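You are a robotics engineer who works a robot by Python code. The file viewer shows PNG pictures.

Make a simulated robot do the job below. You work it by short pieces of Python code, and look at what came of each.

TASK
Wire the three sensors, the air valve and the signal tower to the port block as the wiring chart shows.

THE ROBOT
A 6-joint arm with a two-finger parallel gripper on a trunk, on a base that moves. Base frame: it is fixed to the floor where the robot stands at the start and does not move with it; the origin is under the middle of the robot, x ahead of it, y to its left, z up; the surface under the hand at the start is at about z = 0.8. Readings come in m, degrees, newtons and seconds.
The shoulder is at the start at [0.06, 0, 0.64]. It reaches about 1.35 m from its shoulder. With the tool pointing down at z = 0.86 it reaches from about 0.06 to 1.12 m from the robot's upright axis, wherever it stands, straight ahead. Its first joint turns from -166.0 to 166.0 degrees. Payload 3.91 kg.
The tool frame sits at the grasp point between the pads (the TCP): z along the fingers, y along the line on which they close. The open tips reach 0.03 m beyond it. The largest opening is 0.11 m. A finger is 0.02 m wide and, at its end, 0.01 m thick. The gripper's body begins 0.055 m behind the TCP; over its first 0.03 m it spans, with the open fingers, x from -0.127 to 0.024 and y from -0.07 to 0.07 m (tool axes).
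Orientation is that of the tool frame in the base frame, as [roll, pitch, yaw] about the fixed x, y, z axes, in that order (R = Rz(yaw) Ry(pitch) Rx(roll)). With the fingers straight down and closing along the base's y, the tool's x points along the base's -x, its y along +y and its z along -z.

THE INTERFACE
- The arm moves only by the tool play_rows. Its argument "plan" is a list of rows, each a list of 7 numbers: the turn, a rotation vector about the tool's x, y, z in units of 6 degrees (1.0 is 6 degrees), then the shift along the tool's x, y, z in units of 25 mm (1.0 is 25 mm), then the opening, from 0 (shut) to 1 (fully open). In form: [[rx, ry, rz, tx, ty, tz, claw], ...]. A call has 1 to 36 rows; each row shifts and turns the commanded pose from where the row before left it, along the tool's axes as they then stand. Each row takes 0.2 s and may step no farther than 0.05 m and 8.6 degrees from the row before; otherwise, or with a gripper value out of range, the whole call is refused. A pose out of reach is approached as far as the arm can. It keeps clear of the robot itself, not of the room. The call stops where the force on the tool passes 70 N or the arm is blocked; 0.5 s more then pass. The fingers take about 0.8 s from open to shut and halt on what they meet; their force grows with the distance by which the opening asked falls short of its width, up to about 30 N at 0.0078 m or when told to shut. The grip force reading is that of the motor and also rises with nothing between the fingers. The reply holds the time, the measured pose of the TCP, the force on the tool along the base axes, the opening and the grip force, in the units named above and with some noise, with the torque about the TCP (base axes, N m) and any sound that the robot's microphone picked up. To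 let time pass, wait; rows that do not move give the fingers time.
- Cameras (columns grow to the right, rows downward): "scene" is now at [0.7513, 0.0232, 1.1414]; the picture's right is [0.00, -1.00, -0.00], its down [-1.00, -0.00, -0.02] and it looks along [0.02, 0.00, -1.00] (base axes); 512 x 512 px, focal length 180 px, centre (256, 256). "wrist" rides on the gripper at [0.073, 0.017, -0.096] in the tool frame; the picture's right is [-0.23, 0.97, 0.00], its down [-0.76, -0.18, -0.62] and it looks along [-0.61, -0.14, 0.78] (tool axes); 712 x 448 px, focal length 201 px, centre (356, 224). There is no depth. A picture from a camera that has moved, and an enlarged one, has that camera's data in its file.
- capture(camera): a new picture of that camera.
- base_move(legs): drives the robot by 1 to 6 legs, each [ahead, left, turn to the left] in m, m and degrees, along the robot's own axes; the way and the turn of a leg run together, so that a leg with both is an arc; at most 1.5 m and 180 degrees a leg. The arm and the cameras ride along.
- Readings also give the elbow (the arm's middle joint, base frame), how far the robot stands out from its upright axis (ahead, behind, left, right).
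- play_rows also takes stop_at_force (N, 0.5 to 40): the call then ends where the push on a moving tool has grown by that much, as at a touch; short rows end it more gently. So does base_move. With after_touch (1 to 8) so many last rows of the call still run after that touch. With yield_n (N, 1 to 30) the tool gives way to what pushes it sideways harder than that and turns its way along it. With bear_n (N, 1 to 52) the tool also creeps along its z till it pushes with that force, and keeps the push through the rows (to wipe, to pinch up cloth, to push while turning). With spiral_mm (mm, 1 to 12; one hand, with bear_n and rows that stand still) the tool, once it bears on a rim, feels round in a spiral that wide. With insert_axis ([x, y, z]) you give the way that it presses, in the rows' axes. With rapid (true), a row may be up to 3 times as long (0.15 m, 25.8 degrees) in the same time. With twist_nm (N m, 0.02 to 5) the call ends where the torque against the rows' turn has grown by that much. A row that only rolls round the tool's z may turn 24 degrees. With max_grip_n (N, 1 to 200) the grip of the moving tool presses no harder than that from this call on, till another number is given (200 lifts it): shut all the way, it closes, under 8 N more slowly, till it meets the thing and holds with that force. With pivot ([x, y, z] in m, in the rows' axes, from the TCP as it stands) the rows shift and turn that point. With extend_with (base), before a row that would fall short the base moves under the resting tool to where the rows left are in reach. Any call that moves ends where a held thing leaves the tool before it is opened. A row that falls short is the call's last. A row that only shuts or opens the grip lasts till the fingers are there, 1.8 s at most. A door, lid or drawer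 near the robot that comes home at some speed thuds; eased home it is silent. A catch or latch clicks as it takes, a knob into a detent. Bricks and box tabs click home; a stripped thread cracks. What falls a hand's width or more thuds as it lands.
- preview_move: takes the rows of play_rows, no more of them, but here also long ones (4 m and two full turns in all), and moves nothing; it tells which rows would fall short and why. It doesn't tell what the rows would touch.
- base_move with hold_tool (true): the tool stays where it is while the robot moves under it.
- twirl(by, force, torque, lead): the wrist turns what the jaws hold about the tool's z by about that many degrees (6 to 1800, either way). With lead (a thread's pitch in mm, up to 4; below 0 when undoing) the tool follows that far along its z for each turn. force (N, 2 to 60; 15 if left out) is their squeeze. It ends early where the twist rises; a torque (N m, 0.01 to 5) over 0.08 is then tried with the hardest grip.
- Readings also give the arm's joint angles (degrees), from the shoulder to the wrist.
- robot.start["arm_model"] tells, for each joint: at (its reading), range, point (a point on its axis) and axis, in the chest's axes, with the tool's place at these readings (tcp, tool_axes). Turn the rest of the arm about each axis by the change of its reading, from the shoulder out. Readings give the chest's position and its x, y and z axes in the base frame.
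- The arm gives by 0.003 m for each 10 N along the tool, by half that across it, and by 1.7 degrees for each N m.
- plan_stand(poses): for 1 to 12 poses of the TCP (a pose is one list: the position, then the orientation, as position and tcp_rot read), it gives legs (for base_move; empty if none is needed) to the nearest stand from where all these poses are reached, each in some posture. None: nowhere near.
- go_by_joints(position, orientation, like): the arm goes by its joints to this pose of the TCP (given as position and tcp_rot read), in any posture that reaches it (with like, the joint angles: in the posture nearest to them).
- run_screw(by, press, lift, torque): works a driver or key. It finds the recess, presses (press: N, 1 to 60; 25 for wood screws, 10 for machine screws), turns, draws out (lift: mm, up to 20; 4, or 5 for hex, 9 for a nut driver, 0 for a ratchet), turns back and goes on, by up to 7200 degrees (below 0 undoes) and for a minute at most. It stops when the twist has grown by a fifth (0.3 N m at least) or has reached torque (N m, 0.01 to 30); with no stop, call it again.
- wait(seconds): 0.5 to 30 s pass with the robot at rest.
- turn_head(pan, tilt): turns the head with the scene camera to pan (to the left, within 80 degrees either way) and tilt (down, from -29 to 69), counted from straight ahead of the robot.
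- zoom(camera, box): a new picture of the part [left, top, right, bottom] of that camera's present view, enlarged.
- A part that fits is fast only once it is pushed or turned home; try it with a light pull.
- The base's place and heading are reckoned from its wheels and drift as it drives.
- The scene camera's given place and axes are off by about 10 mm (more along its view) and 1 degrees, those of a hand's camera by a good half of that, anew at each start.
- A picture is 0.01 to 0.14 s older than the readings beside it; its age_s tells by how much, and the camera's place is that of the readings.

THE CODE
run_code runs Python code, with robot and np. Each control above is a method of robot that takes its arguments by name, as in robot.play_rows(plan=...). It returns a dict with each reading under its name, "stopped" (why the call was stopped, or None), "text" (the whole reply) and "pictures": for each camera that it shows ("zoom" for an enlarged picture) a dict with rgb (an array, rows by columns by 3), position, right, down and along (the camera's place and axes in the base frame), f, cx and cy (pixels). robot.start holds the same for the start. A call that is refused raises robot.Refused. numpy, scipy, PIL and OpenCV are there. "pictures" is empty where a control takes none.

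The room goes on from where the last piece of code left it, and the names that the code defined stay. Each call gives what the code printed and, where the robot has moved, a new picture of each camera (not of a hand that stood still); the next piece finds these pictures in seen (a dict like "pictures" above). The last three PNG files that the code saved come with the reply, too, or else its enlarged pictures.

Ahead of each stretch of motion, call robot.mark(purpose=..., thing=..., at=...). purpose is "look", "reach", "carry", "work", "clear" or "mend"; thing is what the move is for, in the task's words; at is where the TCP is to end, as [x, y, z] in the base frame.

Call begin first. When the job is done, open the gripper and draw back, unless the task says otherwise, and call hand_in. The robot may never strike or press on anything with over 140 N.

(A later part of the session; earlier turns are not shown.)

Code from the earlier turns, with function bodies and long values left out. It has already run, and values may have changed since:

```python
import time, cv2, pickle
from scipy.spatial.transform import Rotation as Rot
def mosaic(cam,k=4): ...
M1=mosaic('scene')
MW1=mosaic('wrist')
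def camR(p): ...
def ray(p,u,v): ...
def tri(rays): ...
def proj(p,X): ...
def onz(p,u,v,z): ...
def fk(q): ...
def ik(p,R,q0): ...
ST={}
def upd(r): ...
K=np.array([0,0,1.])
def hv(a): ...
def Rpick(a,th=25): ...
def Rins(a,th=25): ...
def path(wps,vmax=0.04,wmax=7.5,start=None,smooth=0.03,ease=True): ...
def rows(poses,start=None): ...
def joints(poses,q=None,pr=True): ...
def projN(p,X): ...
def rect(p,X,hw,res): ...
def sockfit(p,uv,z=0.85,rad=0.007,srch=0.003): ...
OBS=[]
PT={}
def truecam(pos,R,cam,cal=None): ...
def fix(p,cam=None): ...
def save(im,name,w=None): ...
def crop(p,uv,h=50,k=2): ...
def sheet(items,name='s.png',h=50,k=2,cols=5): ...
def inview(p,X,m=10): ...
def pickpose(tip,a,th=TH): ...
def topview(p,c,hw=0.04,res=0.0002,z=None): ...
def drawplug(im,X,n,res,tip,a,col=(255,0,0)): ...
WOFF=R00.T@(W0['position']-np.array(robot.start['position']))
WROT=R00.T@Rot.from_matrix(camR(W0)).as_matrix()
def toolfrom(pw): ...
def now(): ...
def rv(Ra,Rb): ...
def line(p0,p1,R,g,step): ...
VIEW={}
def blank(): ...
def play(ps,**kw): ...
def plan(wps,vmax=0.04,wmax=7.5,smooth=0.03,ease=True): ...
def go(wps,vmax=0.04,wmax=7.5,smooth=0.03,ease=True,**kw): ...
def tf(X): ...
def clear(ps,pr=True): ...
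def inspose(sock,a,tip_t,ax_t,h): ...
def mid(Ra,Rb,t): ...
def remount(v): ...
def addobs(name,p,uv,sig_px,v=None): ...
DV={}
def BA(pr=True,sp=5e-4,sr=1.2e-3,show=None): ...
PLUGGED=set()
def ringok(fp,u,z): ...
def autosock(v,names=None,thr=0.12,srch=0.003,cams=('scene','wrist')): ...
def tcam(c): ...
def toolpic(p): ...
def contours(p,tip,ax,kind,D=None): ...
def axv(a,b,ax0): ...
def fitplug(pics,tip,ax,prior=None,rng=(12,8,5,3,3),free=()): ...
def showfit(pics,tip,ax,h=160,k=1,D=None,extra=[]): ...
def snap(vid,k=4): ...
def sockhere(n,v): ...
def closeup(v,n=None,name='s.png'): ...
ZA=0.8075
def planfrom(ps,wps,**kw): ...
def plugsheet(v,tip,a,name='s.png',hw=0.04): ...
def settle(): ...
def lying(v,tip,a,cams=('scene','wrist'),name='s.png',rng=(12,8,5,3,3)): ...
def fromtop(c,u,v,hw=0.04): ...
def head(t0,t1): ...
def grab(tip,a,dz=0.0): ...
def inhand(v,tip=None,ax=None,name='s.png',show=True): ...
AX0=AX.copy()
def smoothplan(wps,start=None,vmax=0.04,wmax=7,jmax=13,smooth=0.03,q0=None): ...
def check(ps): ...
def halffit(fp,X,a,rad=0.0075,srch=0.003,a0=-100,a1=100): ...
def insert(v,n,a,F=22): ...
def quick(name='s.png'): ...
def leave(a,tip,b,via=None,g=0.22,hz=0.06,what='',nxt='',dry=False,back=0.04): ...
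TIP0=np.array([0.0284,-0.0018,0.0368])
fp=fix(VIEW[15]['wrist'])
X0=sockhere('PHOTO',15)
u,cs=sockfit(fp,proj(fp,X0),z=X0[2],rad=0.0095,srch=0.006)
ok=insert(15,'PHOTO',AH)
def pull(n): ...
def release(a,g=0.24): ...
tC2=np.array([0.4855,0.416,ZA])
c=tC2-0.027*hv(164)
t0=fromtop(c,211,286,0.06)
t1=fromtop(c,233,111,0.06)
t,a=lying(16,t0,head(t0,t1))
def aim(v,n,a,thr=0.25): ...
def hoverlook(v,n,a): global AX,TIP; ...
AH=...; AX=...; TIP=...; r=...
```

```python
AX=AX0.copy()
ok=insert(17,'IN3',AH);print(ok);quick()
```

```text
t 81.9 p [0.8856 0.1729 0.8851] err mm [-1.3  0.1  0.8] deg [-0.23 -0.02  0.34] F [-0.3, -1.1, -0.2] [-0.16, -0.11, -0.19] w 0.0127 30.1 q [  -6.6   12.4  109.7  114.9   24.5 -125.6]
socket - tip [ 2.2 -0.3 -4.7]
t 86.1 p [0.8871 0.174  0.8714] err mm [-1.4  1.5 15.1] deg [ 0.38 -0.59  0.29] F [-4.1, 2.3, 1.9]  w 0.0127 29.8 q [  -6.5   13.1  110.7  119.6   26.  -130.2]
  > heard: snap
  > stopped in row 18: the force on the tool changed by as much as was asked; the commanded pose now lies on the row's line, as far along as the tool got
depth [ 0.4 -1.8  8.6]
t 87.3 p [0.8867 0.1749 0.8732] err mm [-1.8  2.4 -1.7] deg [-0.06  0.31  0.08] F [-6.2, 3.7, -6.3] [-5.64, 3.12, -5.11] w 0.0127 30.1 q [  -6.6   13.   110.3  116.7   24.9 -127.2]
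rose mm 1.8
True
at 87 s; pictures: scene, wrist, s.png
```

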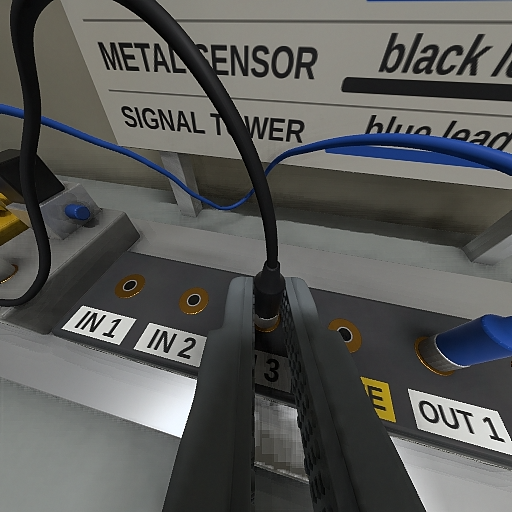

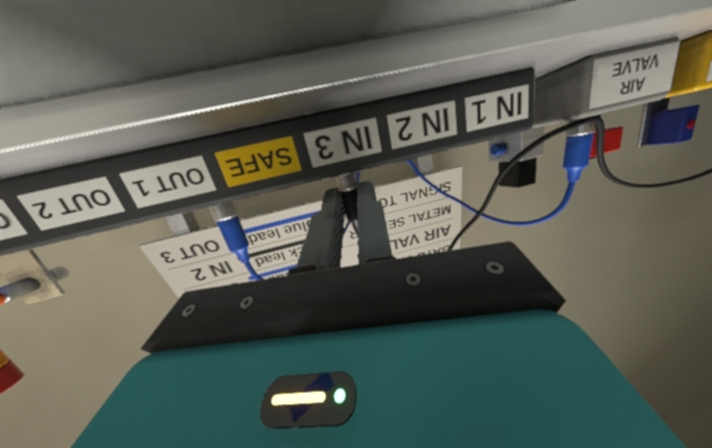

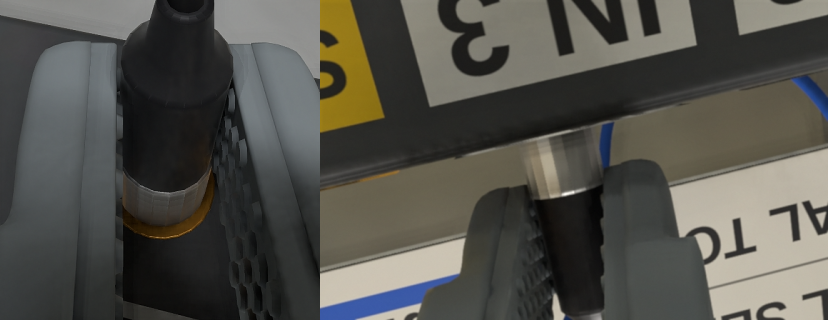

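```python
PLUGGED.add('IN3')
settle();snap(18);autosock(18);BA(pr=False,sp=1.2e-3);print(DV.get(18))
def seated(v,n,cam='wrist',sc_=1.0):
    """side view of the plug on the vertical plane through its near face; red lines: socket face and 11 mm over it"""
    fp=fix(VIEW[v][cam]);S=sockhere(n,v);w=fp['position']-S;w[2]=0;w/=np.linalg.norm(w);e=np.cross(K,w)
    res=0.0001;xs=np.arange(-100,100)*res;zs=(220-np.arange(260))*res
    P=S+0.0068*w+xs[None,:,None]*e+zs[:,None,None]*K;uv=(projN(fp,P)-.5).astype(np.float32)
    im=cv2.remap(fp['rgb'],uv[...,0],uv[...,1],cv2.INTER_CUBIC).copy()
    for z in(0,0.011):
        y=int(round(220-z/res));im[y,:45]=(255,0,0);im[y,-45:]=(255,0,0)
    cv2.putText(im,n+' '+cam[0]+str(v),(3,14),0,0.45,(255,255,0),1);return im
save(np.hstack([seated(18,'IN3'),seated(18,'OUT1'),seated(18,'AIR'),seated(18,'IN3','scene'),seated(18,'OUT1','scene'),seated(17,'OUT1')]),'s.png')
```

```text
settled by [0. 0. 0.] err to cmd [-1.8  2.4 -1.7]
s18 IN1 [-9.9 -7.4] 0.008; s18 IN2 [-10.8  -7.9] 0.006; 
[-0.     -0.0016 -0.0006 -0.0001  0.      0.    ]
at 87 s; pictures: s.png
```

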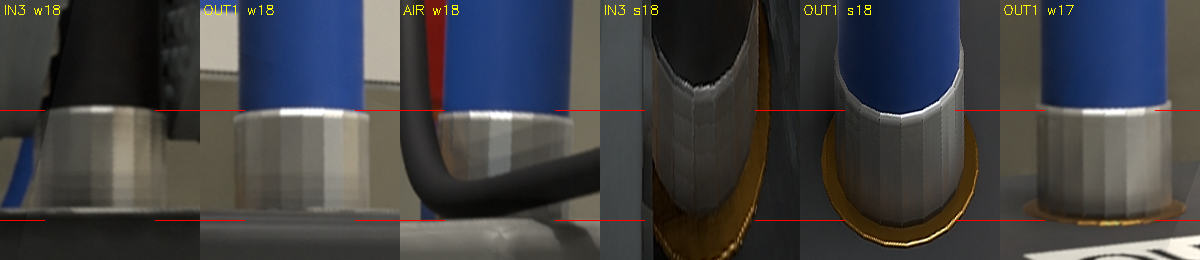

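```python
f1=fix(M1)
for n,t_,b_ in(('D1',(1550,1803),(1576,1643)),('D2',(1707,1916),(1722,1738))):
    t_=onz(f1,*t_,ZA);b_=onz(f1,*b_,ZA);print(n,t_,b_,np.linalg.norm(t_-b_),head(t_,b_),PT[n])
def release(a,g=0.24):
    c=ST['cp']+0.6*(ST['p']-ST['cp']);c[2]=ST['p'][2];R=ST['cR']
    return [(c,R,0.0),(c,R,g),(c,R,g),(c-0.006*hv(a)+0.002*K,R,g)]
tD2=np.r_[PT['D2'][:2],ZA]
leave(AH,tD2,150.5,what='black lead in IN 3',nxt='second blue lead, first plug')
snap(19);t,a=lying(19,tD2,150.5)
```

```text
D1 [ 0.667  -0.1723  0.8075] [ 0.7126 -0.199   0.8075] 0.052851640206492176 149.677666941952 [ 0.6675 -0.1718  0.8062]
D2 [ 0.6384 -0.2178  0.8075] [ 0.6844 -0.2448  0.8075] 0.05332241920922124 149.50297281558713 [ 0.6391 -0.2171  0.8063]
n 26 end [22. 14. 93.  3. 93.  7.] min [  -7.    3.   93.    3.   21. -128.] max [ 22.  14. 114. 118.  93.   7.] maxstep [ 2.  2.  2. 11.  7. 12.]
clear {'head': (98, 24), 'body': (55, 0), 'wcam': (18, 0), 'fing': (9, 0), 'tip': (-11, 0)}
every row is in reach
t 93.4 p [ 0.6736 -0.2365  0.8927] err mm [ 0.4 -1.8 -0.9] deg [-0.1  -0.17 -0.2 ] F [0.3, 0.8, -0.5]  w 0.0326 0.0 q [21.9 13.6 93.3  2.6 92.4  7.4]
settled by [0. 0. 0.] err to cmd [ 0.4 -1.8 -0.9]
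tip [ 0.6372 -0.2169  0.8074] heading 148.5 pitch -0.2 res 0.51
at 93 s; pictures: scene, wrist, s.png
```

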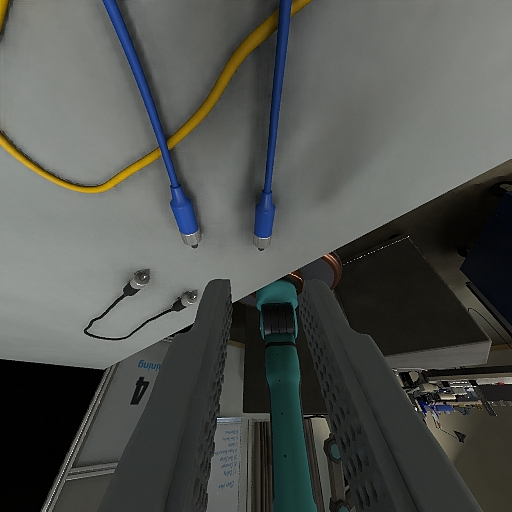

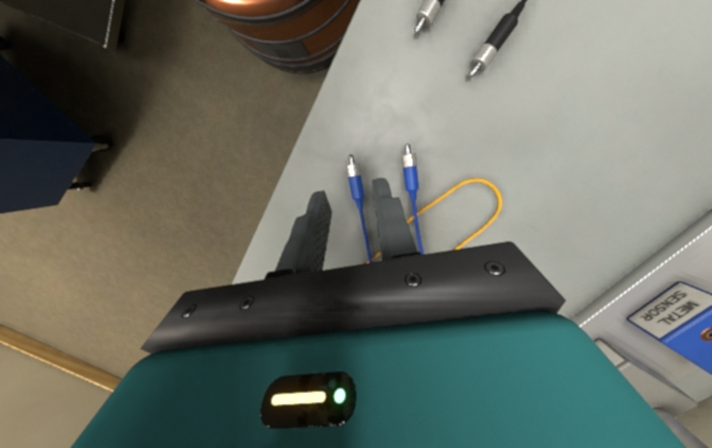

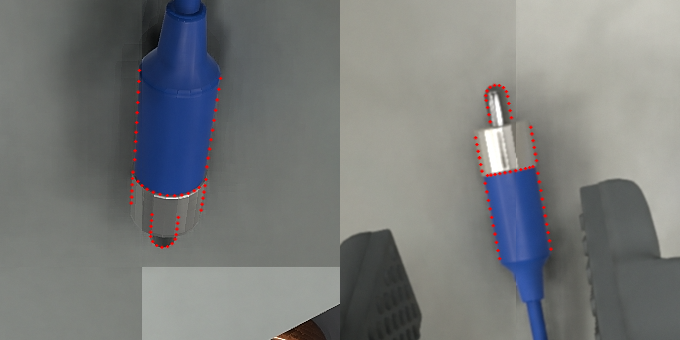

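```python
robot.mark(purpose='reach',thing='second blue lead, first plug',at=list(pickpose(t,a)[0]))
r=grab(t,149,dz=0.0002)
if 0.0105<r['gripper_width']<0.0145:
    TIP,AX=TIP0.copy(),AX0.copy();AH=15;R0=ST['cR']
    ph,Rh=inspose(PT['TOWER'],AH,TIP,AX,0.025)
    wps=[(ST['cp']+[0.005,0,0.05],R0,0),(np.array([0.81,-0.215,0.93]),mid(R0,Rh,0.7),0),(ph-0.05*hv(AH)+0.02*K,Rh,0),(ph,Rh,0)]
    ps=smoothplan(wps);ps+=[ps[-1]];Q=check(ps)
    robot.mark(purpose='carry',thing='second blue lead, first plug, to the signal tower',at=list(ph-0.034*K))
    r=play(ps);hoverlook(20,'TOWER',AH)
```

```text
t 96.3 p [ 0.6707 -0.2376  0.8318] err mm [-0.1 -2.2 -0.4] deg [-0.   0.   0.2] F [-0.4, 0.1, 0.7] [-0.08, -0.07, 0.53] w 0.0125 29.8 q [22.2 15.1 98.   3.  86.6  7.9]
n 20 end [  16.   20.   96.   97.   30. -109.] min [  16.    8.   94.    3.   29. -109.] max [ 22.  20. 103.  97.  89.   8.] maxstep [ 1.  3.  2. 12.  6. 13.]
clear {'head': (50, 0), 'body': (88, 0), 'wcam': (53, 18), 'fing': (14, 0), 'tip': (19, 0)}
every row is in reach
t 100.6 p [ 0.9775 -0.1657  0.909 ] err mm [ 0.7 -1.1  0.8] deg [ 0.03  0.01 -0.11] F [-0.6, 0.0, -0.1]  w 0.0125 29.9 q [  16.4   19.9   96.2   96.5   29.5 -109. ]
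settled by [-0.   0.   0.1] err to cmd [ 0.7 -1.   0.9]
in hand: tip [ 0.0284 -0.0014  0.0379] pitch 19.8 ay 0.002 res 0.53
s20 METAL [10.5  4. ] 0.007; s20 TOWER [10.1  3. ] 0.022; w20 TOWER [-12.7   1.8] 0.091; 
socket - tip mm [ -1.5  -1.3 -26. ] tilt [0.1 0.2] DV [0.2 1.2 0.2]
at 101 s; pictures: scene, wrist, s.png
```

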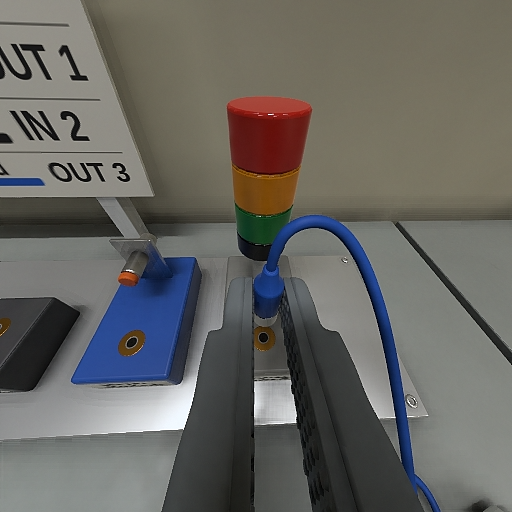

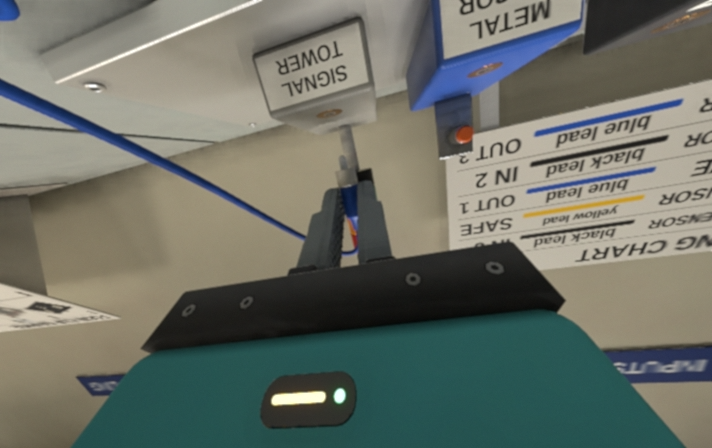

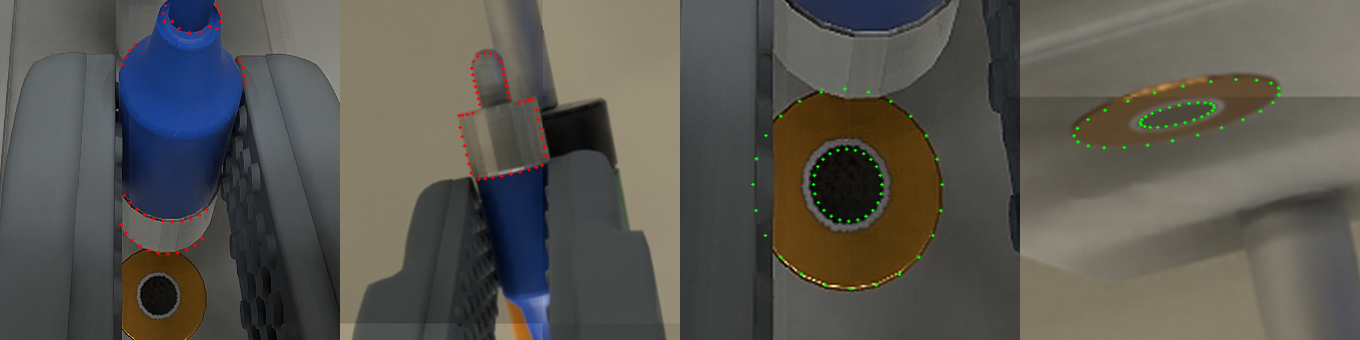

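```python
def insert(v,n,a,F=22):
    V=VIEW[v];SK=sockhere(n,v)
    pt,Rt=inspose(SK,a,TIP,AX,0.0)
    dp=ST['cp']-V['p'];dR=ST['cR']@V['R'].T
    c0=pt+dp;R=dR@Rt
    robot.mark(purpose='work',thing='plug into '+n,at=list(pt-0.009*K))
    ps=plan([(c0+0.014*K,R,0)],vmax=0.005,ease=False)+line(c0+0.014*K,c0+0.004*K,R,0,0.0034)+line(c0+0.004*K,c0-0.025*K,R,0,0.0015)
    r=play(ps,stop_at_force=F)
    dep=(SK-(ST['p']+ST['R']@TIP));print('depth',np.round(dep*1e3,1))
    ok='snap' in r['text'] and dep[2]>0.007
    if ok: pull(n)
    return ok
AX=AX0.copy()
ok=insert(20,'TOWER',AH);print(ok);quick()
```

```text
t 105.8 p [ 0.9747 -0.1661  0.8737] err mm [-0.6 -0.1 16.5] deg [ 0.18 -0.69 -0.1 ] F [-1.5, -0.6, 5.0]  w 0.0124 29.8 q [  16.6   21.2   98.6  103.9   30.6 -117.4]
  > heard: snap
  > stopped in row 23: the force on the tool changed by as much as was asked; the commanded pose now lies on the row's line, as far along as the tool got
depth [ 0.8 -1.   9.1]
t 107.0 p [ 0.9752 -0.1663  0.8743] err mm [-0.1 -0.3 -4. ] deg [-0.18  0.35 -0.38] F [-0.7, -2.3, -9.0] [-1.39, -2.11, -7.96] w 0.0124 30.1 q [  16.4   21.    98.3  101.3   29.8 -114.8]
rose mm 0.6
True
at 107 s; pictures: scene, wrist, s.png
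```

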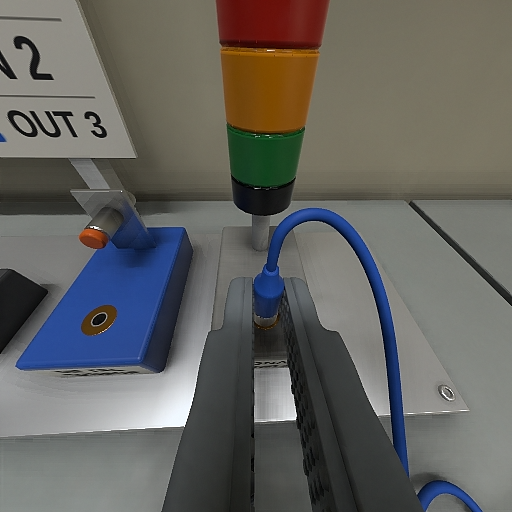

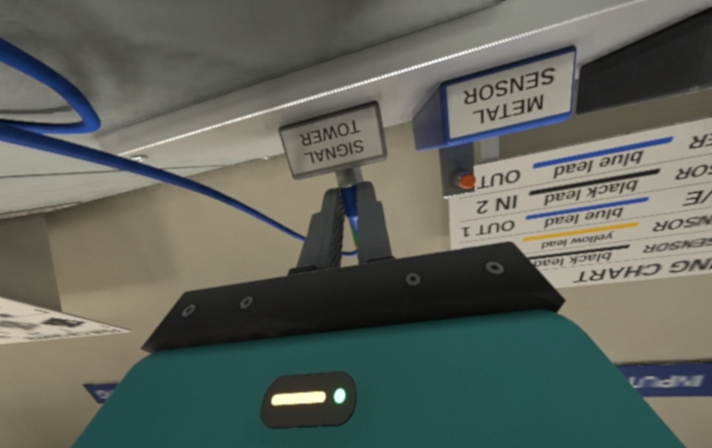

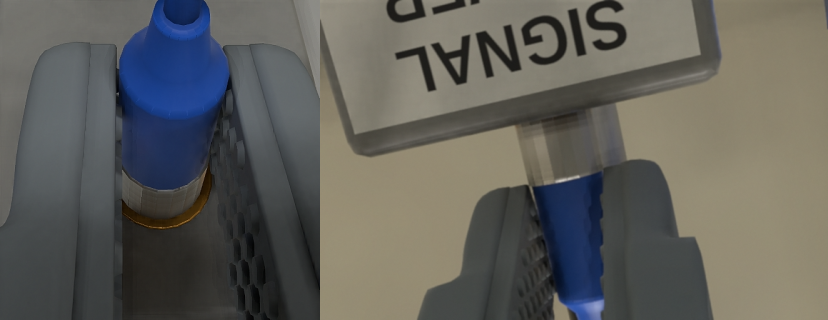

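```python
PLUGGED.add('TOWER')
def pull(n):
    z0=ST['p'][2];cs=ST['cp'].copy();h=np.clip(0.0026+0.00018*ST['r']['ft_force'][2],0.0026,0.0036)
    robot.mark(purpose='work',thing='plug in '+n+', light pull',at=list(ST['p']+0.0005*K))
    ps=line(cs,cs+h*K,ST['cR'],0,0.0018);ps+=[ps[-1]]*3
    play(ps);print('rose mm',round((ST['p'][2]-z0)*1e3,1))
tD1=np.r_[PT['D1'][:2],ZA]
leave(AH,tD1,150,hz=0.08,what='blue lead in the signal tower',nxt='second blue lead, second plug')
snap(21);plugsheet(21,tD1,150,hw=0.06)
```

```text
n 24 end [18. 15. 90.  4. 95. 12.] min [  17.   11.   87.    4.   28. -116.] max [ 18.  22. 102. 102.  95.  12.] maxstep [ 1.  2.  2. 11.  7. 13.]
clear {'head': (118, 22), 'body': (68, 0), 'wcam': (19, 0), 'fing': (10, 0), 'tip': (-10, 0)}
every row is in reach
t 112.3 p [ 0.6999 -0.1898  0.9109] err mm [-1.3  0.5 -2.7] deg [-0.2  -0.35 -0.1 ] F [0.6, 0.0, 0.1]  w 0.0332 0.0 q [17.8 14.1 90.7  4.1 94.2 11.8]
settled by [0. 0. 0.] err to cmd [-1.3  0.5 -2.7]
at 112 s; pictures: scene, wrist, s.png
```

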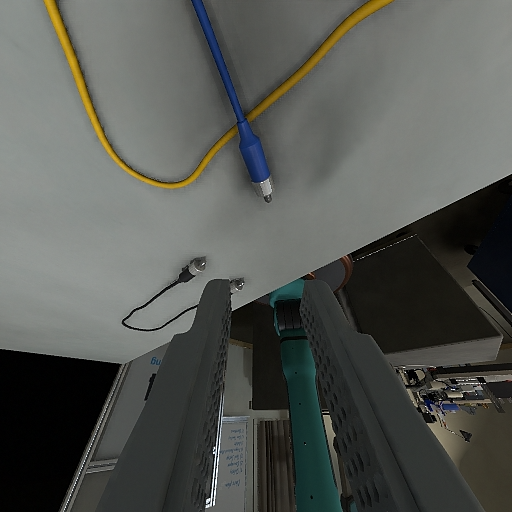

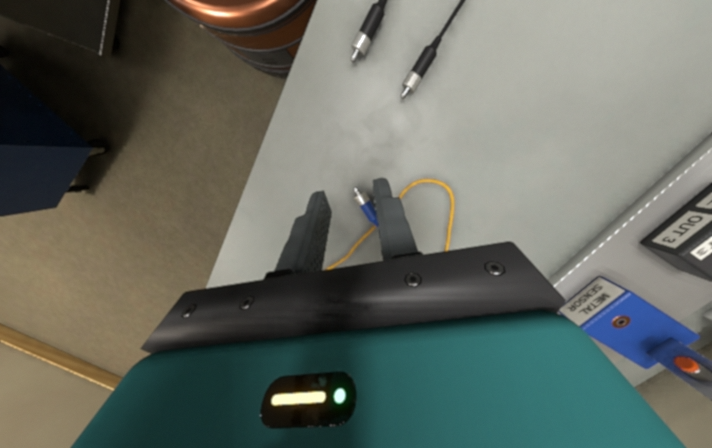

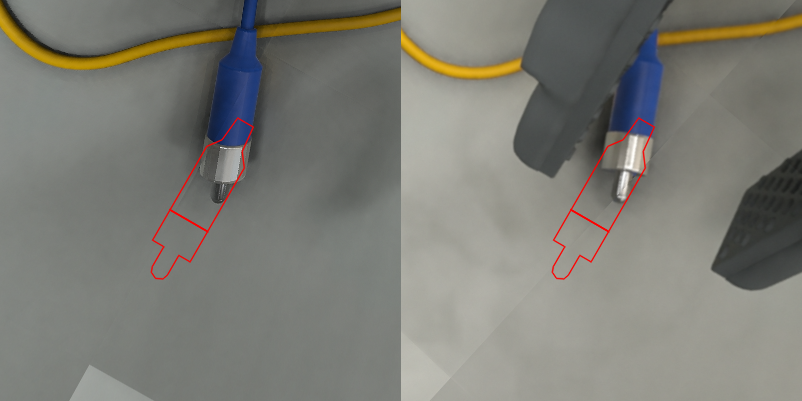

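```python
c=tD1-0.027*hv(150);t0=fromtop(c,219,203,0.06);t1=fromtop(c,249,27,0.06)
t,a=lying(21,t0,head(t0,t1))
SG=0.029;GO=0.27
robot.mark(purpose='reach',thing='second blue lead, second plug',at=list(pickpose(t,a)[0]))
r=grab(t,a,dz=0.0004)
SG=0.031;GO=0.3
quick('s2.png')
```

```text
tip [ 0.69   -0.1911  0.8073] heading 170.6 pitch 1.8 res 0.49
t 114.8 p [ 0.7275 -0.1941  0.8324] err mm [1.3 1.5 0. ] deg [-0.16 -0.38  0.08] F [0.0, 1.6, 5.2] [0.06, 2.12, 4.11] w 0.012 30.3 q [15.7 18.5 93.1 -2.2 87.7 -5.8]
at 115 s; pictures: scene, wrist, s.png, s2.png
```

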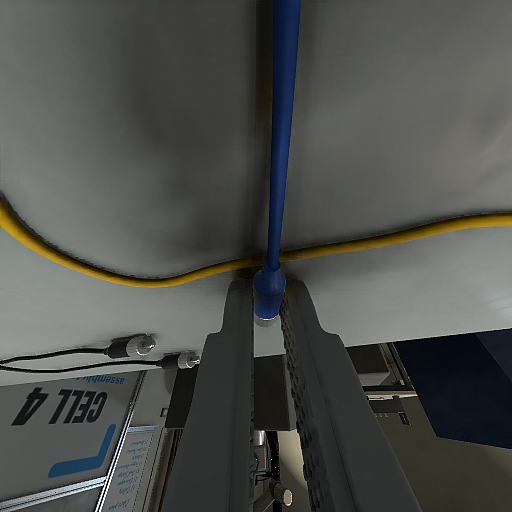

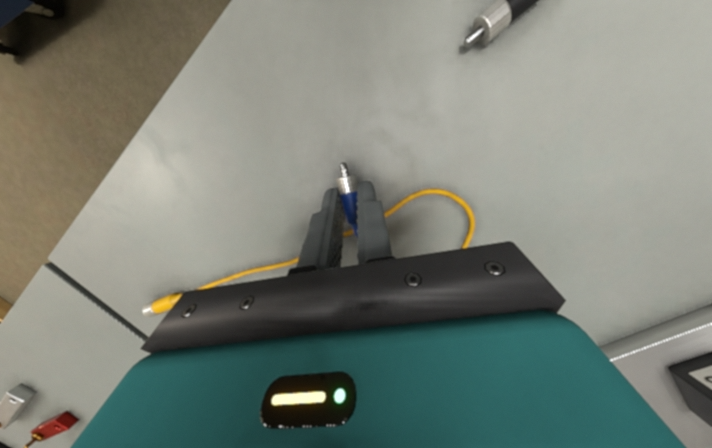

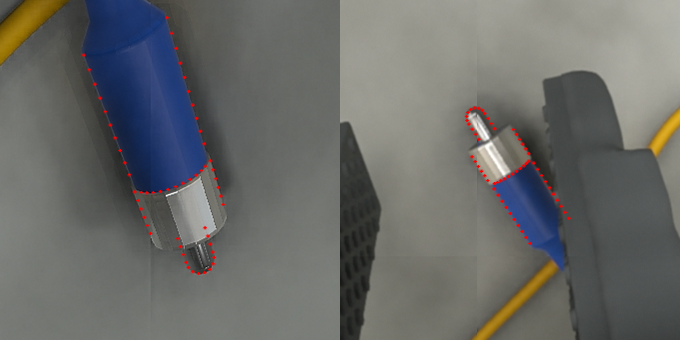

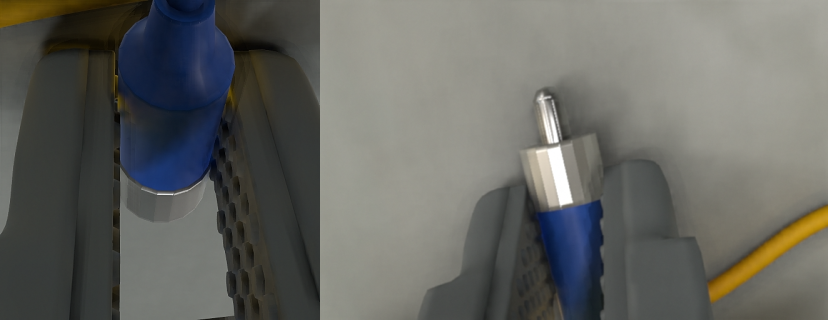

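```python
def hoverlook(v,n,a,tip=None):
    global TIP,AX
    settle();snap(v);TIP,AX=inhand(v,tip=tip,show=False);autosock(v);BA(pr=False,sp=1.2e-3);im=aim(v,n,a)
    pics=[(toolpic(VIEW[v]['scene']),'hs'),(toolpic(VIEW[v]['wrist']),'hw')]
    save(np.hstack([showfit(pics,TIP,AX,h=170,k=1),im]),'s.png')
TIP,AX=TIP0-0.0035*AX0,AX0.copy();AH=21;R0=ST['cR']
ph,Rh=inspose(PT['OUT3'],AH,TIP,AX,0.027)
wps=[(ST['cp']+[0.0,0.005,0.055],R0,0),(np.array([0.79,-0.07,0.93]),Rins(24,50),0),(ph-0.06*hv(AH)+0.02*K,Rins(22,23),0),(ph,Rh,0)]
ps=smoothplan(wps);ps+=[ps[-1]];Q=check(ps)
robot.mark(purpose='carry',thing='second blue lead, second plug, to OUT 3',at=list(ph-0.036*K))
r=play(ps);hoverlook(22,'OUT3',AH,TIP)
```

```text
n 20 end [   4.   15.  105.  107.   25. -118.] min [   4.    5.   90.   -2.   25. -118.] max [ 16.  19. 108. 107.  91.  -6.] maxstep [ 1.  3.  2. 13.  6. 11.]
clear {'head': (50, 0), 'body': (88, 0), 'wcam': (51, 18), 'fing': (14, 0), 'tip': (19, 0)}
every row is in reach
t 119.5 p [0.9332 0.0153 0.9043] err mm [-0.6 -1.1 -2. ] deg [ 0.11 -0.28 -0.1 ] F [-0.8, 0.5, -0.4]  w 0.0119 30.2 q [   4.4   14.3  104.9  107.8   24.8 -118.4]
settled by [0. 0. 0.] err to cmd [-0.6 -1.1 -2. ]
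in hand: tip [ 0.0244 -0.0013  0.0354] pitch 19.4 ay -0.001 res 0.64
s22 SAFE [-3.4  6.9] 0.008; s22 OUT2 [-2.5  4.8] 0.008; s22 OUT3 [-3.2  4.8] 0.036; s22 METAL [-8.6  3.5] 0.008; w22 OUT3 [ 0.5 -7.2] 0.1; 
socket - tip mm [ -0.2   0.8 -26.7] tilt [ 0.  -0.1] DV [ 0.6 -0.2  0.9]
at 120 s; pictures: scene, wrist, s.png
```

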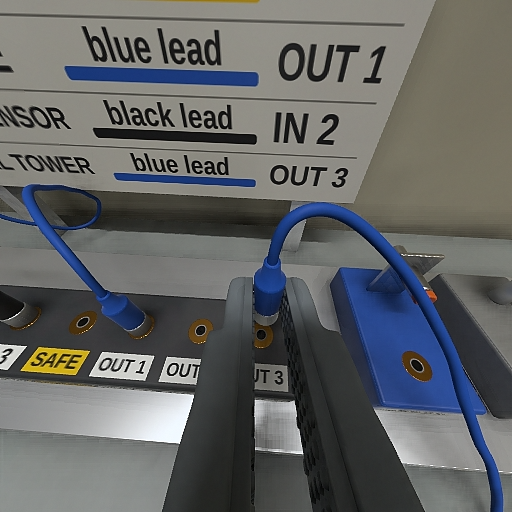

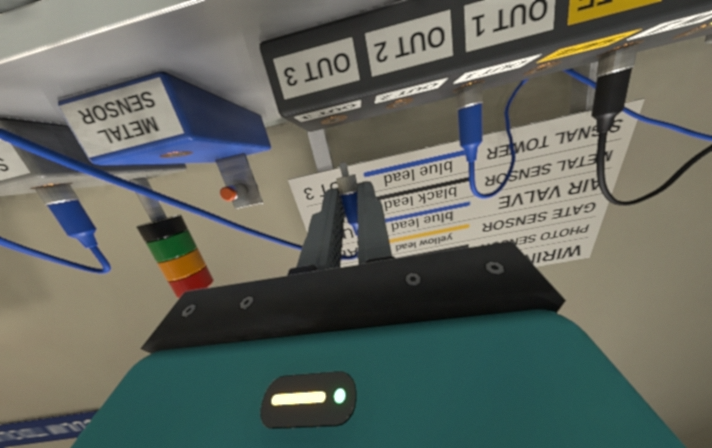

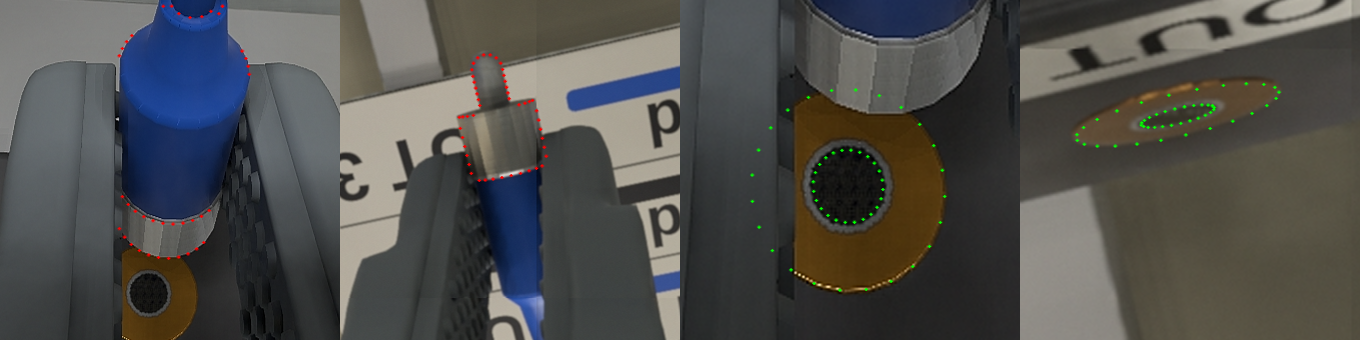

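```python
AX=AX0.copy()
ok=insert(22,'OUT3',AH);print(ok);quick()
```

```text
t 124.5 p [0.9331 0.0151 0.869 ] err mm [-0.7 -2.1 14.2] deg [ 0.04 -0.84 -0.15] F [-2.2, -1.2, 4.3]  w 0.0119 30.3 q [   4.4   15.8  107.   115.1   26.4 -126.8]
  > heard: snap
  > stopped in row 22: the force on the tool changed by as much as was asked; the commanded pose now lies on the row's line, as far along as the tool got
depth [-0.2  1.1  8.5]
t 125.6 p [0.9335 0.0153 0.8695] err mm [-0.3 -1.9 -2.9] deg [-0.4   0.17 -0.34] F [0.6, -1.9, -9.2] [0.71, -1.41, -7.08] w 0.0119 29.4 q [   4.3   15.6  106.7  112.8   25.6 -124.5]
rose mm 0.5
True
at 126 s; pictures: scene, wrist, s.png
```

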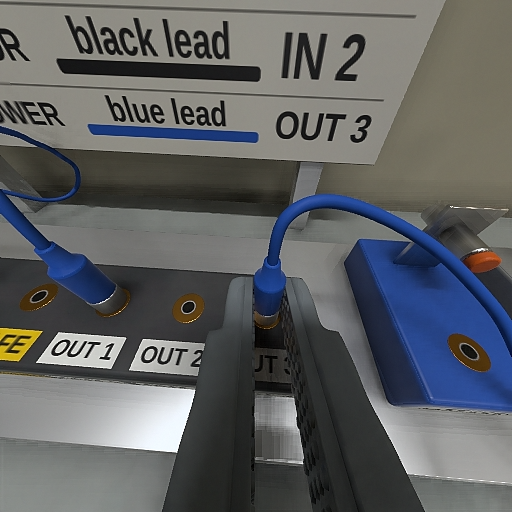

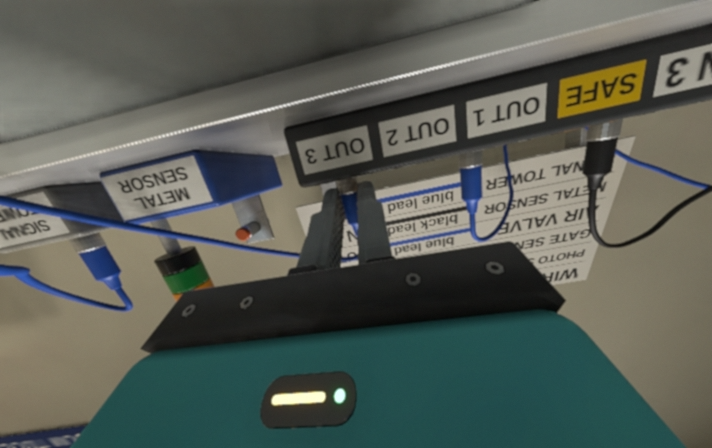

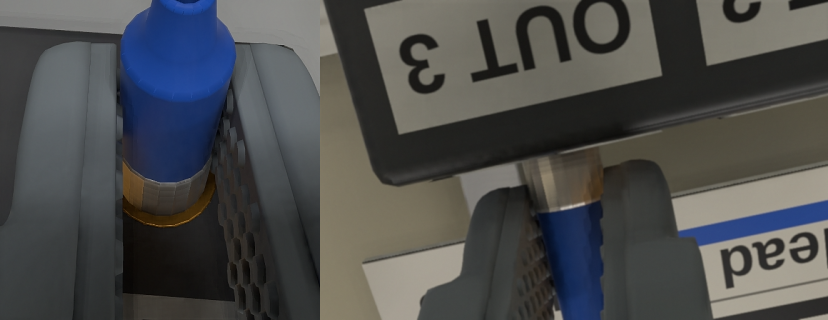

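```python
PLUGGED.add('OUT3')
fw=fix(MW1)
tE1=onz(f1,1974,1388,ZA);bE1=onz(f1,1868,1406,ZA);print(tE1,bE1,np.linalg.norm(tE1-bE1),head(tE1,bE1),onz(fw,822,918,ZA),onz(fw,755,855,ZA),onz(f1,1948,1543,ZA))
aE=head(tE1,bE1)
def pull(n):
    z0=ST['p'][2];cs=ST['cp'].copy();h=np.clip(0.0022+0.00018*ST['r']['ft_force'][2],0.0024,0.0032)
    robot.mark(purpose='work',thing='plug in '+n+', light pull',at=list(ST['p']+0.0005*K))
    ps=line(cs,cs+h*K,ST['cR'],0,0.0018);ps+=[ps[-1]]*3
    play(ps);print('rose mm',round((ST['p'][2]-z0)*1e3,1))
pg,Rg=pickpose(tE1,aE)
via=[(np.array([0.81,-0.10,0.96]),mid(ST['cR'],Rg,0.45),GO),(pg+[0,0.03,0.11],mid(ST['cR'],Rg,0.9),GO)]
leave(AH,tE1,aE,via=via,hz=0.07,back=0.05,what='blue lead in OUT 3',nxt='yellow lead, first plug')
snap(23);plugsheet(23,tE1,aE,hw=0.06)
```

```text
[ 0.8041 -0.4205  0.8075] [ 0.7966 -0.366   0.8075] 0.05505507570337683 -82.1513648497051 [ 0.8031 -0.4192  0.8075] [ 0.7501 -0.4258  0.8075] [ 0.7452 -0.371   0.8075]
n 25 end [  23.   20.   83.  -19.   67. -115.] min [   4.    8.   82.  -19.   26. -125.] max [ 23.  20. 110. 113.  70. -86.] maxstep [ 2.  2.  2. 13.  5.  8.]
clear {'head': (108, 23), 'body': (64, 0), 'wcam': (15, 0), 'fing': (5, 0), 'tip': (-15, 0)}
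every row is in reach
t 131.3 p [ 0.7963 -0.3846  0.9048] err mm [-1.1 -1.9  1.2] deg [-0.17 -0.21  0.12] F [0.3, -0.7, 0.4]  w 0.0331 0.0 q [  23.4   19.6   83.8  -18.7   66.5 -115.2]
settled by [0. 0. 0.] err to cmd [-1.1 -1.9  1.2]
at 131 s; pictures: scene, wrist, s.png
```

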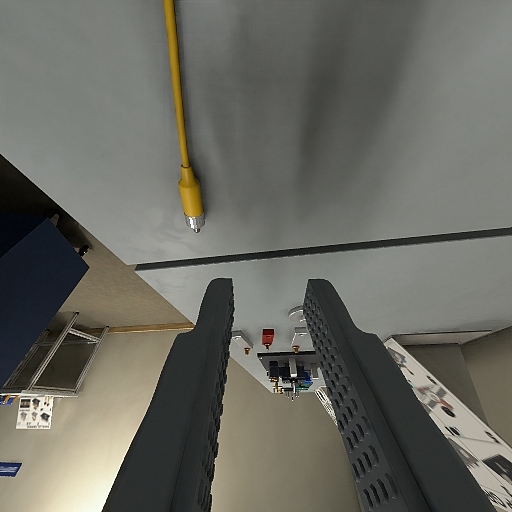

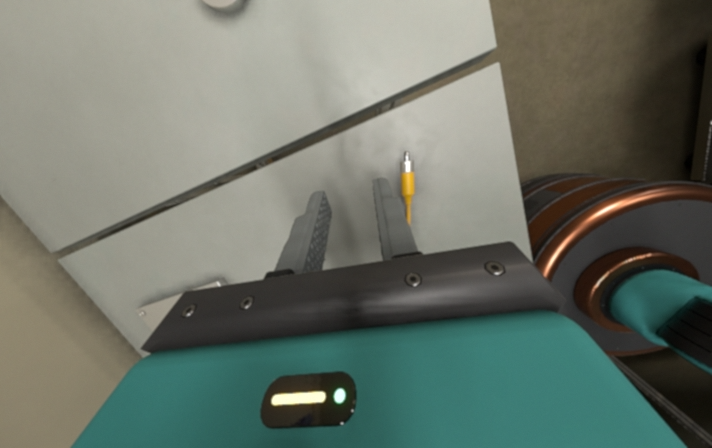

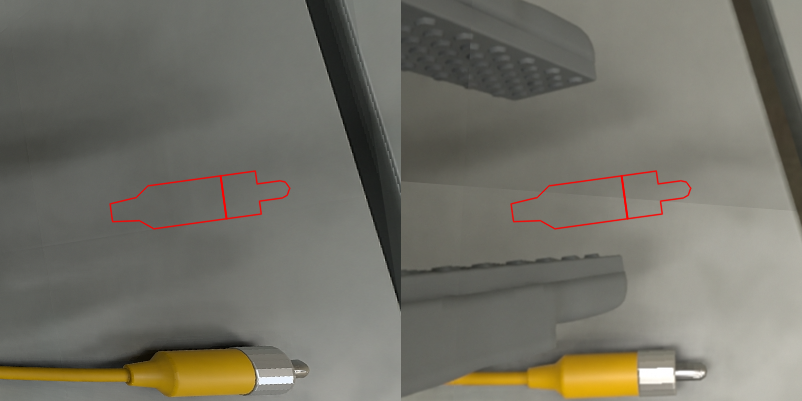

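```python
def plan_view(p,c=(0.8,-0.2),hw=0.25,res=0.001,z=0.803):
    fp=fix(p);im,n=rect(fp,np.array([c[0],c[1],z]),hw,res);im=im.copy()
    g=np.arange(-n,n+1)*res;P=np.stack([c[0]-g[:,None]+0*g[None,:],c[1]-g[None,:]+0*g[:,None],z+0*g[:,None]*g[None,:]],-1)
    im[((P-fp['position'])@fp['along'])<0.005]=0
    for x in np.arange(0.4,1.11,0.1):
        for y in np.arange(-0.6,0.61,0.1):
            u,v=int(round(n-(y-c[1])/res)),int(round(n-(x-c[0])/res))
            if 0<=u<2*n and 0<=v<2*n: cv2.drawMarker(im,(u,v),(255,0,0),cv2.MARKER_CROSS,5,1)
    return im
save(np.hstack([plan_view(VIEW[21]['scene']),plan_view(VIEW[21]['wrist']),plan_view(VIEW[23]['scene'])]),'s.png')
save(np.hstack([plan_view(VIEW[20]['scene']),plan_view(VIEW[22]['scene']),plan_view(VIEW[23]['wrist'])]),'s2.png')
```

```text
at 131 s; pictures: s.png, s2.png
```

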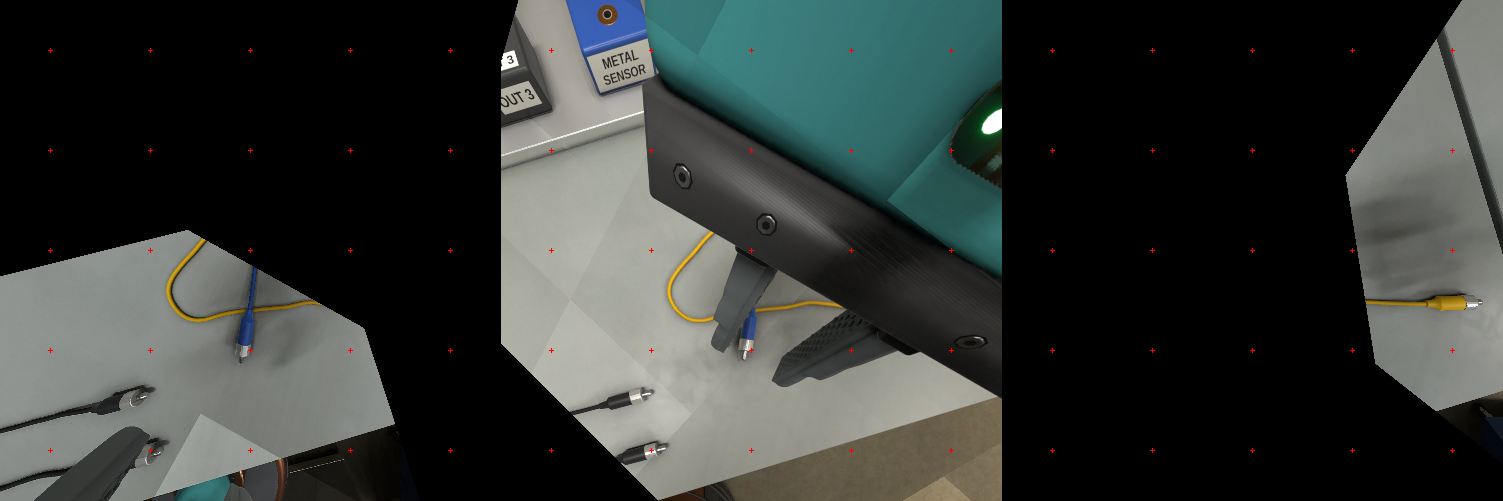

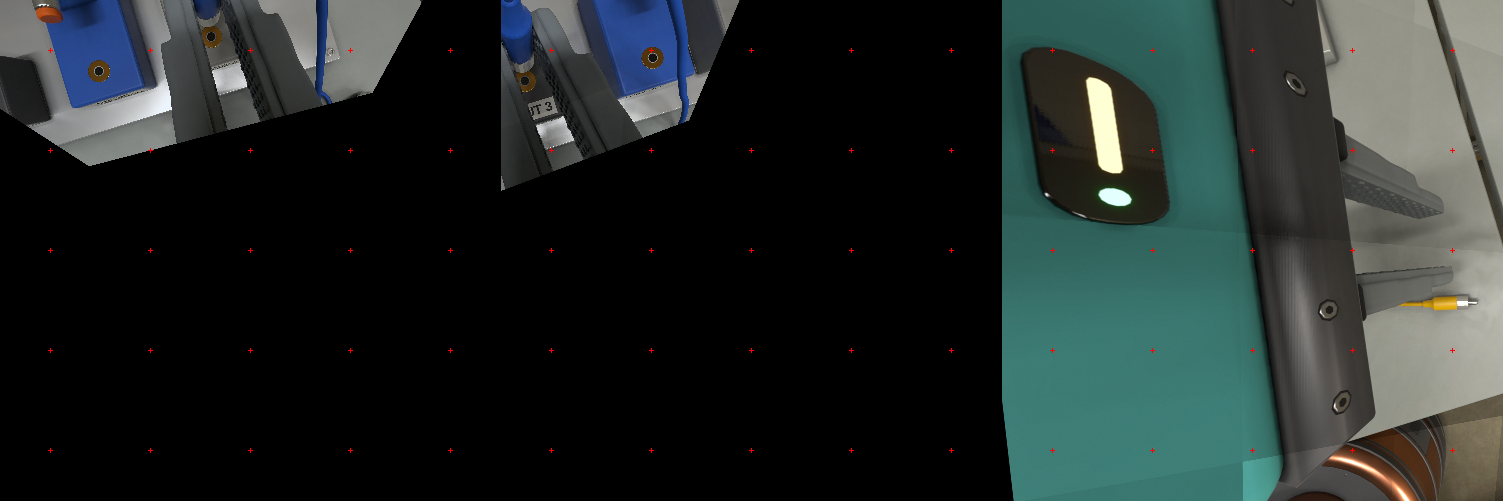

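```python
robot.mark(purpose='look',thing='yellow lead, far plug',at=list(ST['p']))
r=robot.turn_head(pan=-40,tilt=-20);upd(r);print(r['head pan, tilt'],r['ft_force'])
L1=mosaic('scene')
save(L1['rgb'],'s.png',w=1100)
save(plan_view(L1,c=(0.87,-0.22),hw=0.2,res=0.0006),'s2.png')
```

```text
[-39.9, -19.9] [0.4, -0.1, -0.4]
at 133 s; pictures: scene, wrist, s.png, s2.png
```

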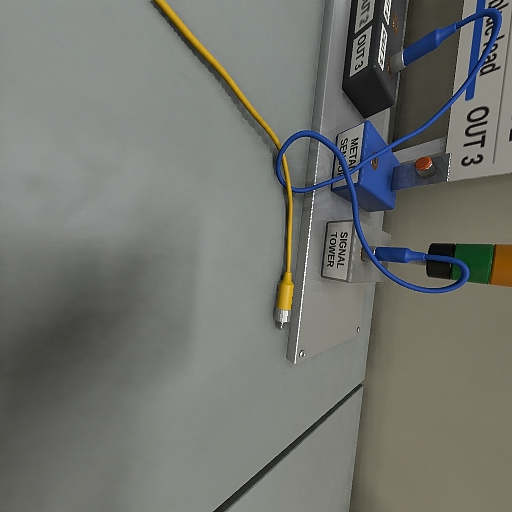

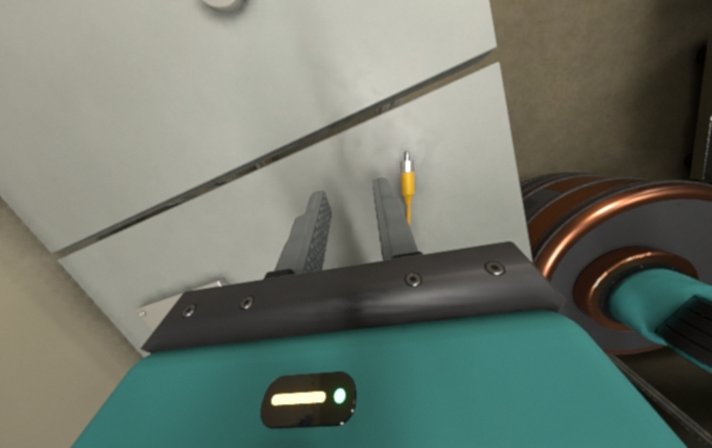

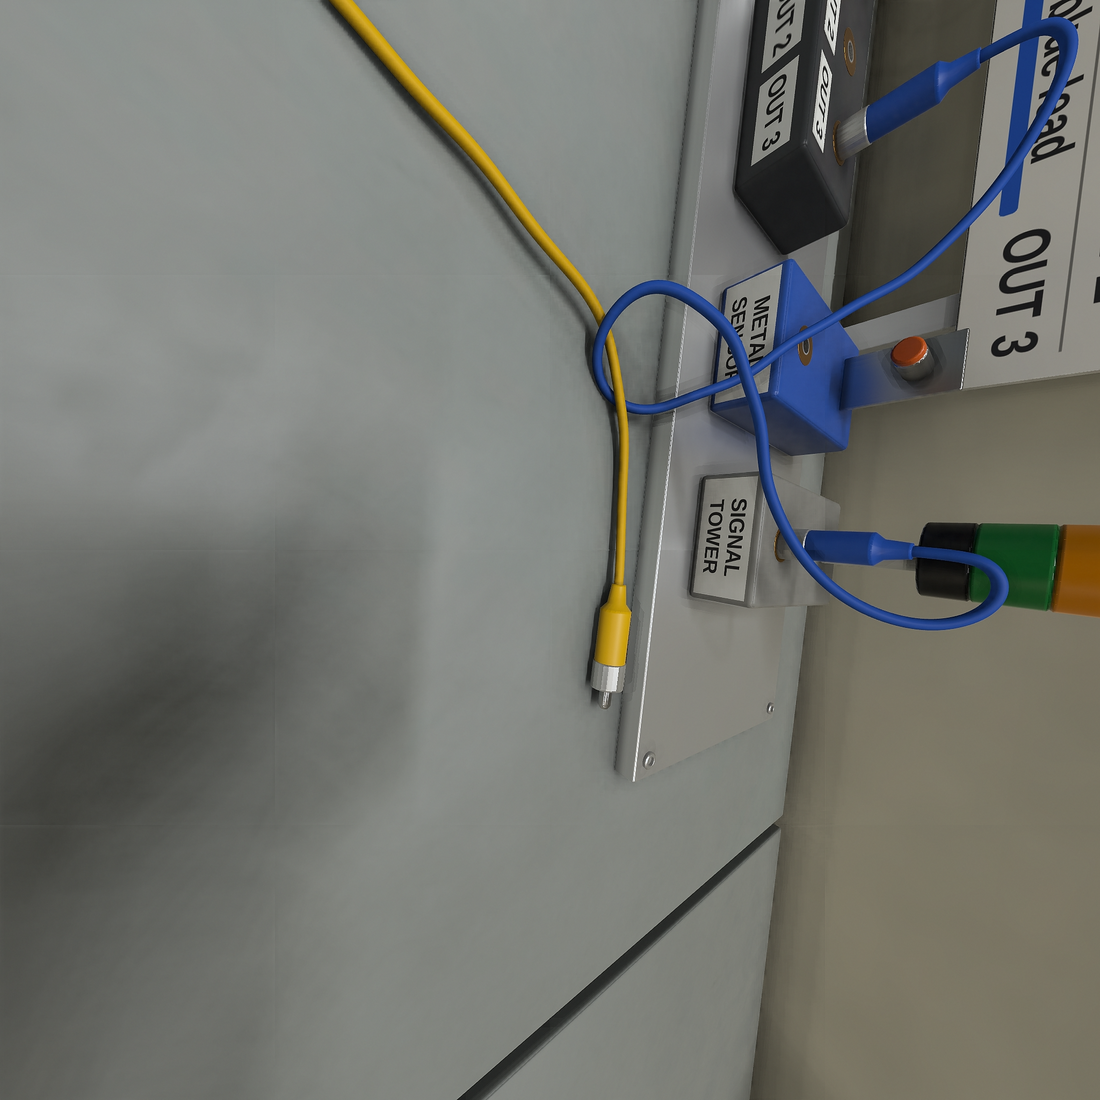

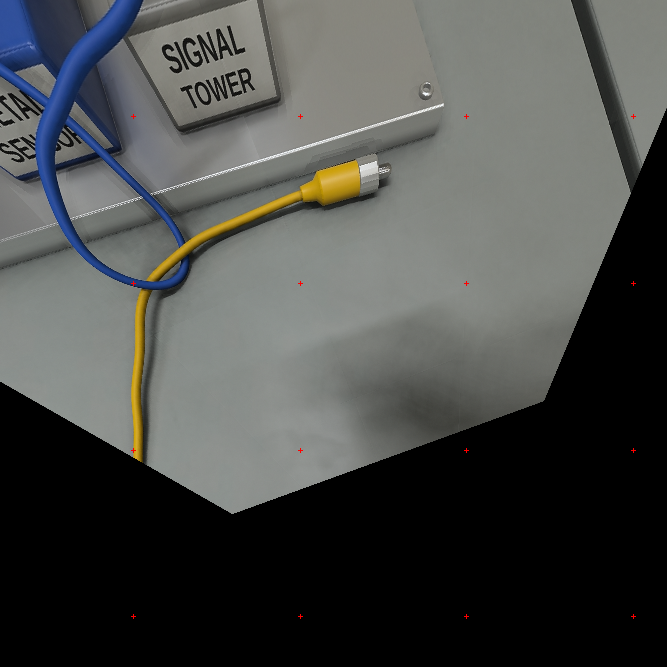

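```python
def relhead():
    a=robot.capture(camera='scene')['pictures']['scene'];b=robot.capture(camera='wrist')['pictures']['wrist'];p,R=toolfrom(b);return R.T@(a['position']-p),R.T@camR(a)
pos,Rc=VIEW[23]['scene']['given'];pw,Rw=VIEW[23]['wrist']['given'];Rt=Rot.from_matrix(Rw).as_matrix()@WROT.T;before=(Rt.T@(pos-(pw-Rt@WOFF)),Rt.T@Rc)
robot.mark(purpose='look',thing='fingers and yellow lead',at=list(ST['p']))
r=robot.turn_head(pan=0,tilt=30);upd(r);time.sleep(2.2);after=relhead();print(r['head pan, tilt'],(after[0]-before[0])*1e3,rv(after[1],before[1]))
c=tE1-0.027*hv(aE);t0=fromtop(c,305,374,0.06);t1=fromtop(c,127,378,0.06)
t,a=lying(23,t0,head(t0,t1))
robot.mark(purpose='reach',thing='yellow lead, first plug',at=list(pickpose(t,a)[0]))
r=grab(t,a,dz=0.0)
quick('s2.png')
```

```text
[-0.1, 30.0] [ 2.1043 -0.5479 -0.2381] [0.22 0.19 0.05]
tip [ 0.7503 -0.4251  0.8079] heading -87.3 pitch 1.3 res 0.51
t 137.1 p [ 0.7478 -0.3873  0.8311] err mm [ 0.8 -0.4 -0.9] deg [-0.39 -0.11  0.36] F [0.0, -0.4, 0.1] [0.19, 0.07, -0.11] w 0.0124 30.2 q [  24.8   17.7   94.4  -20.9   59.5 -108.3]
at 137 s; pictures: scene, wrist, s.png, s2.png
```

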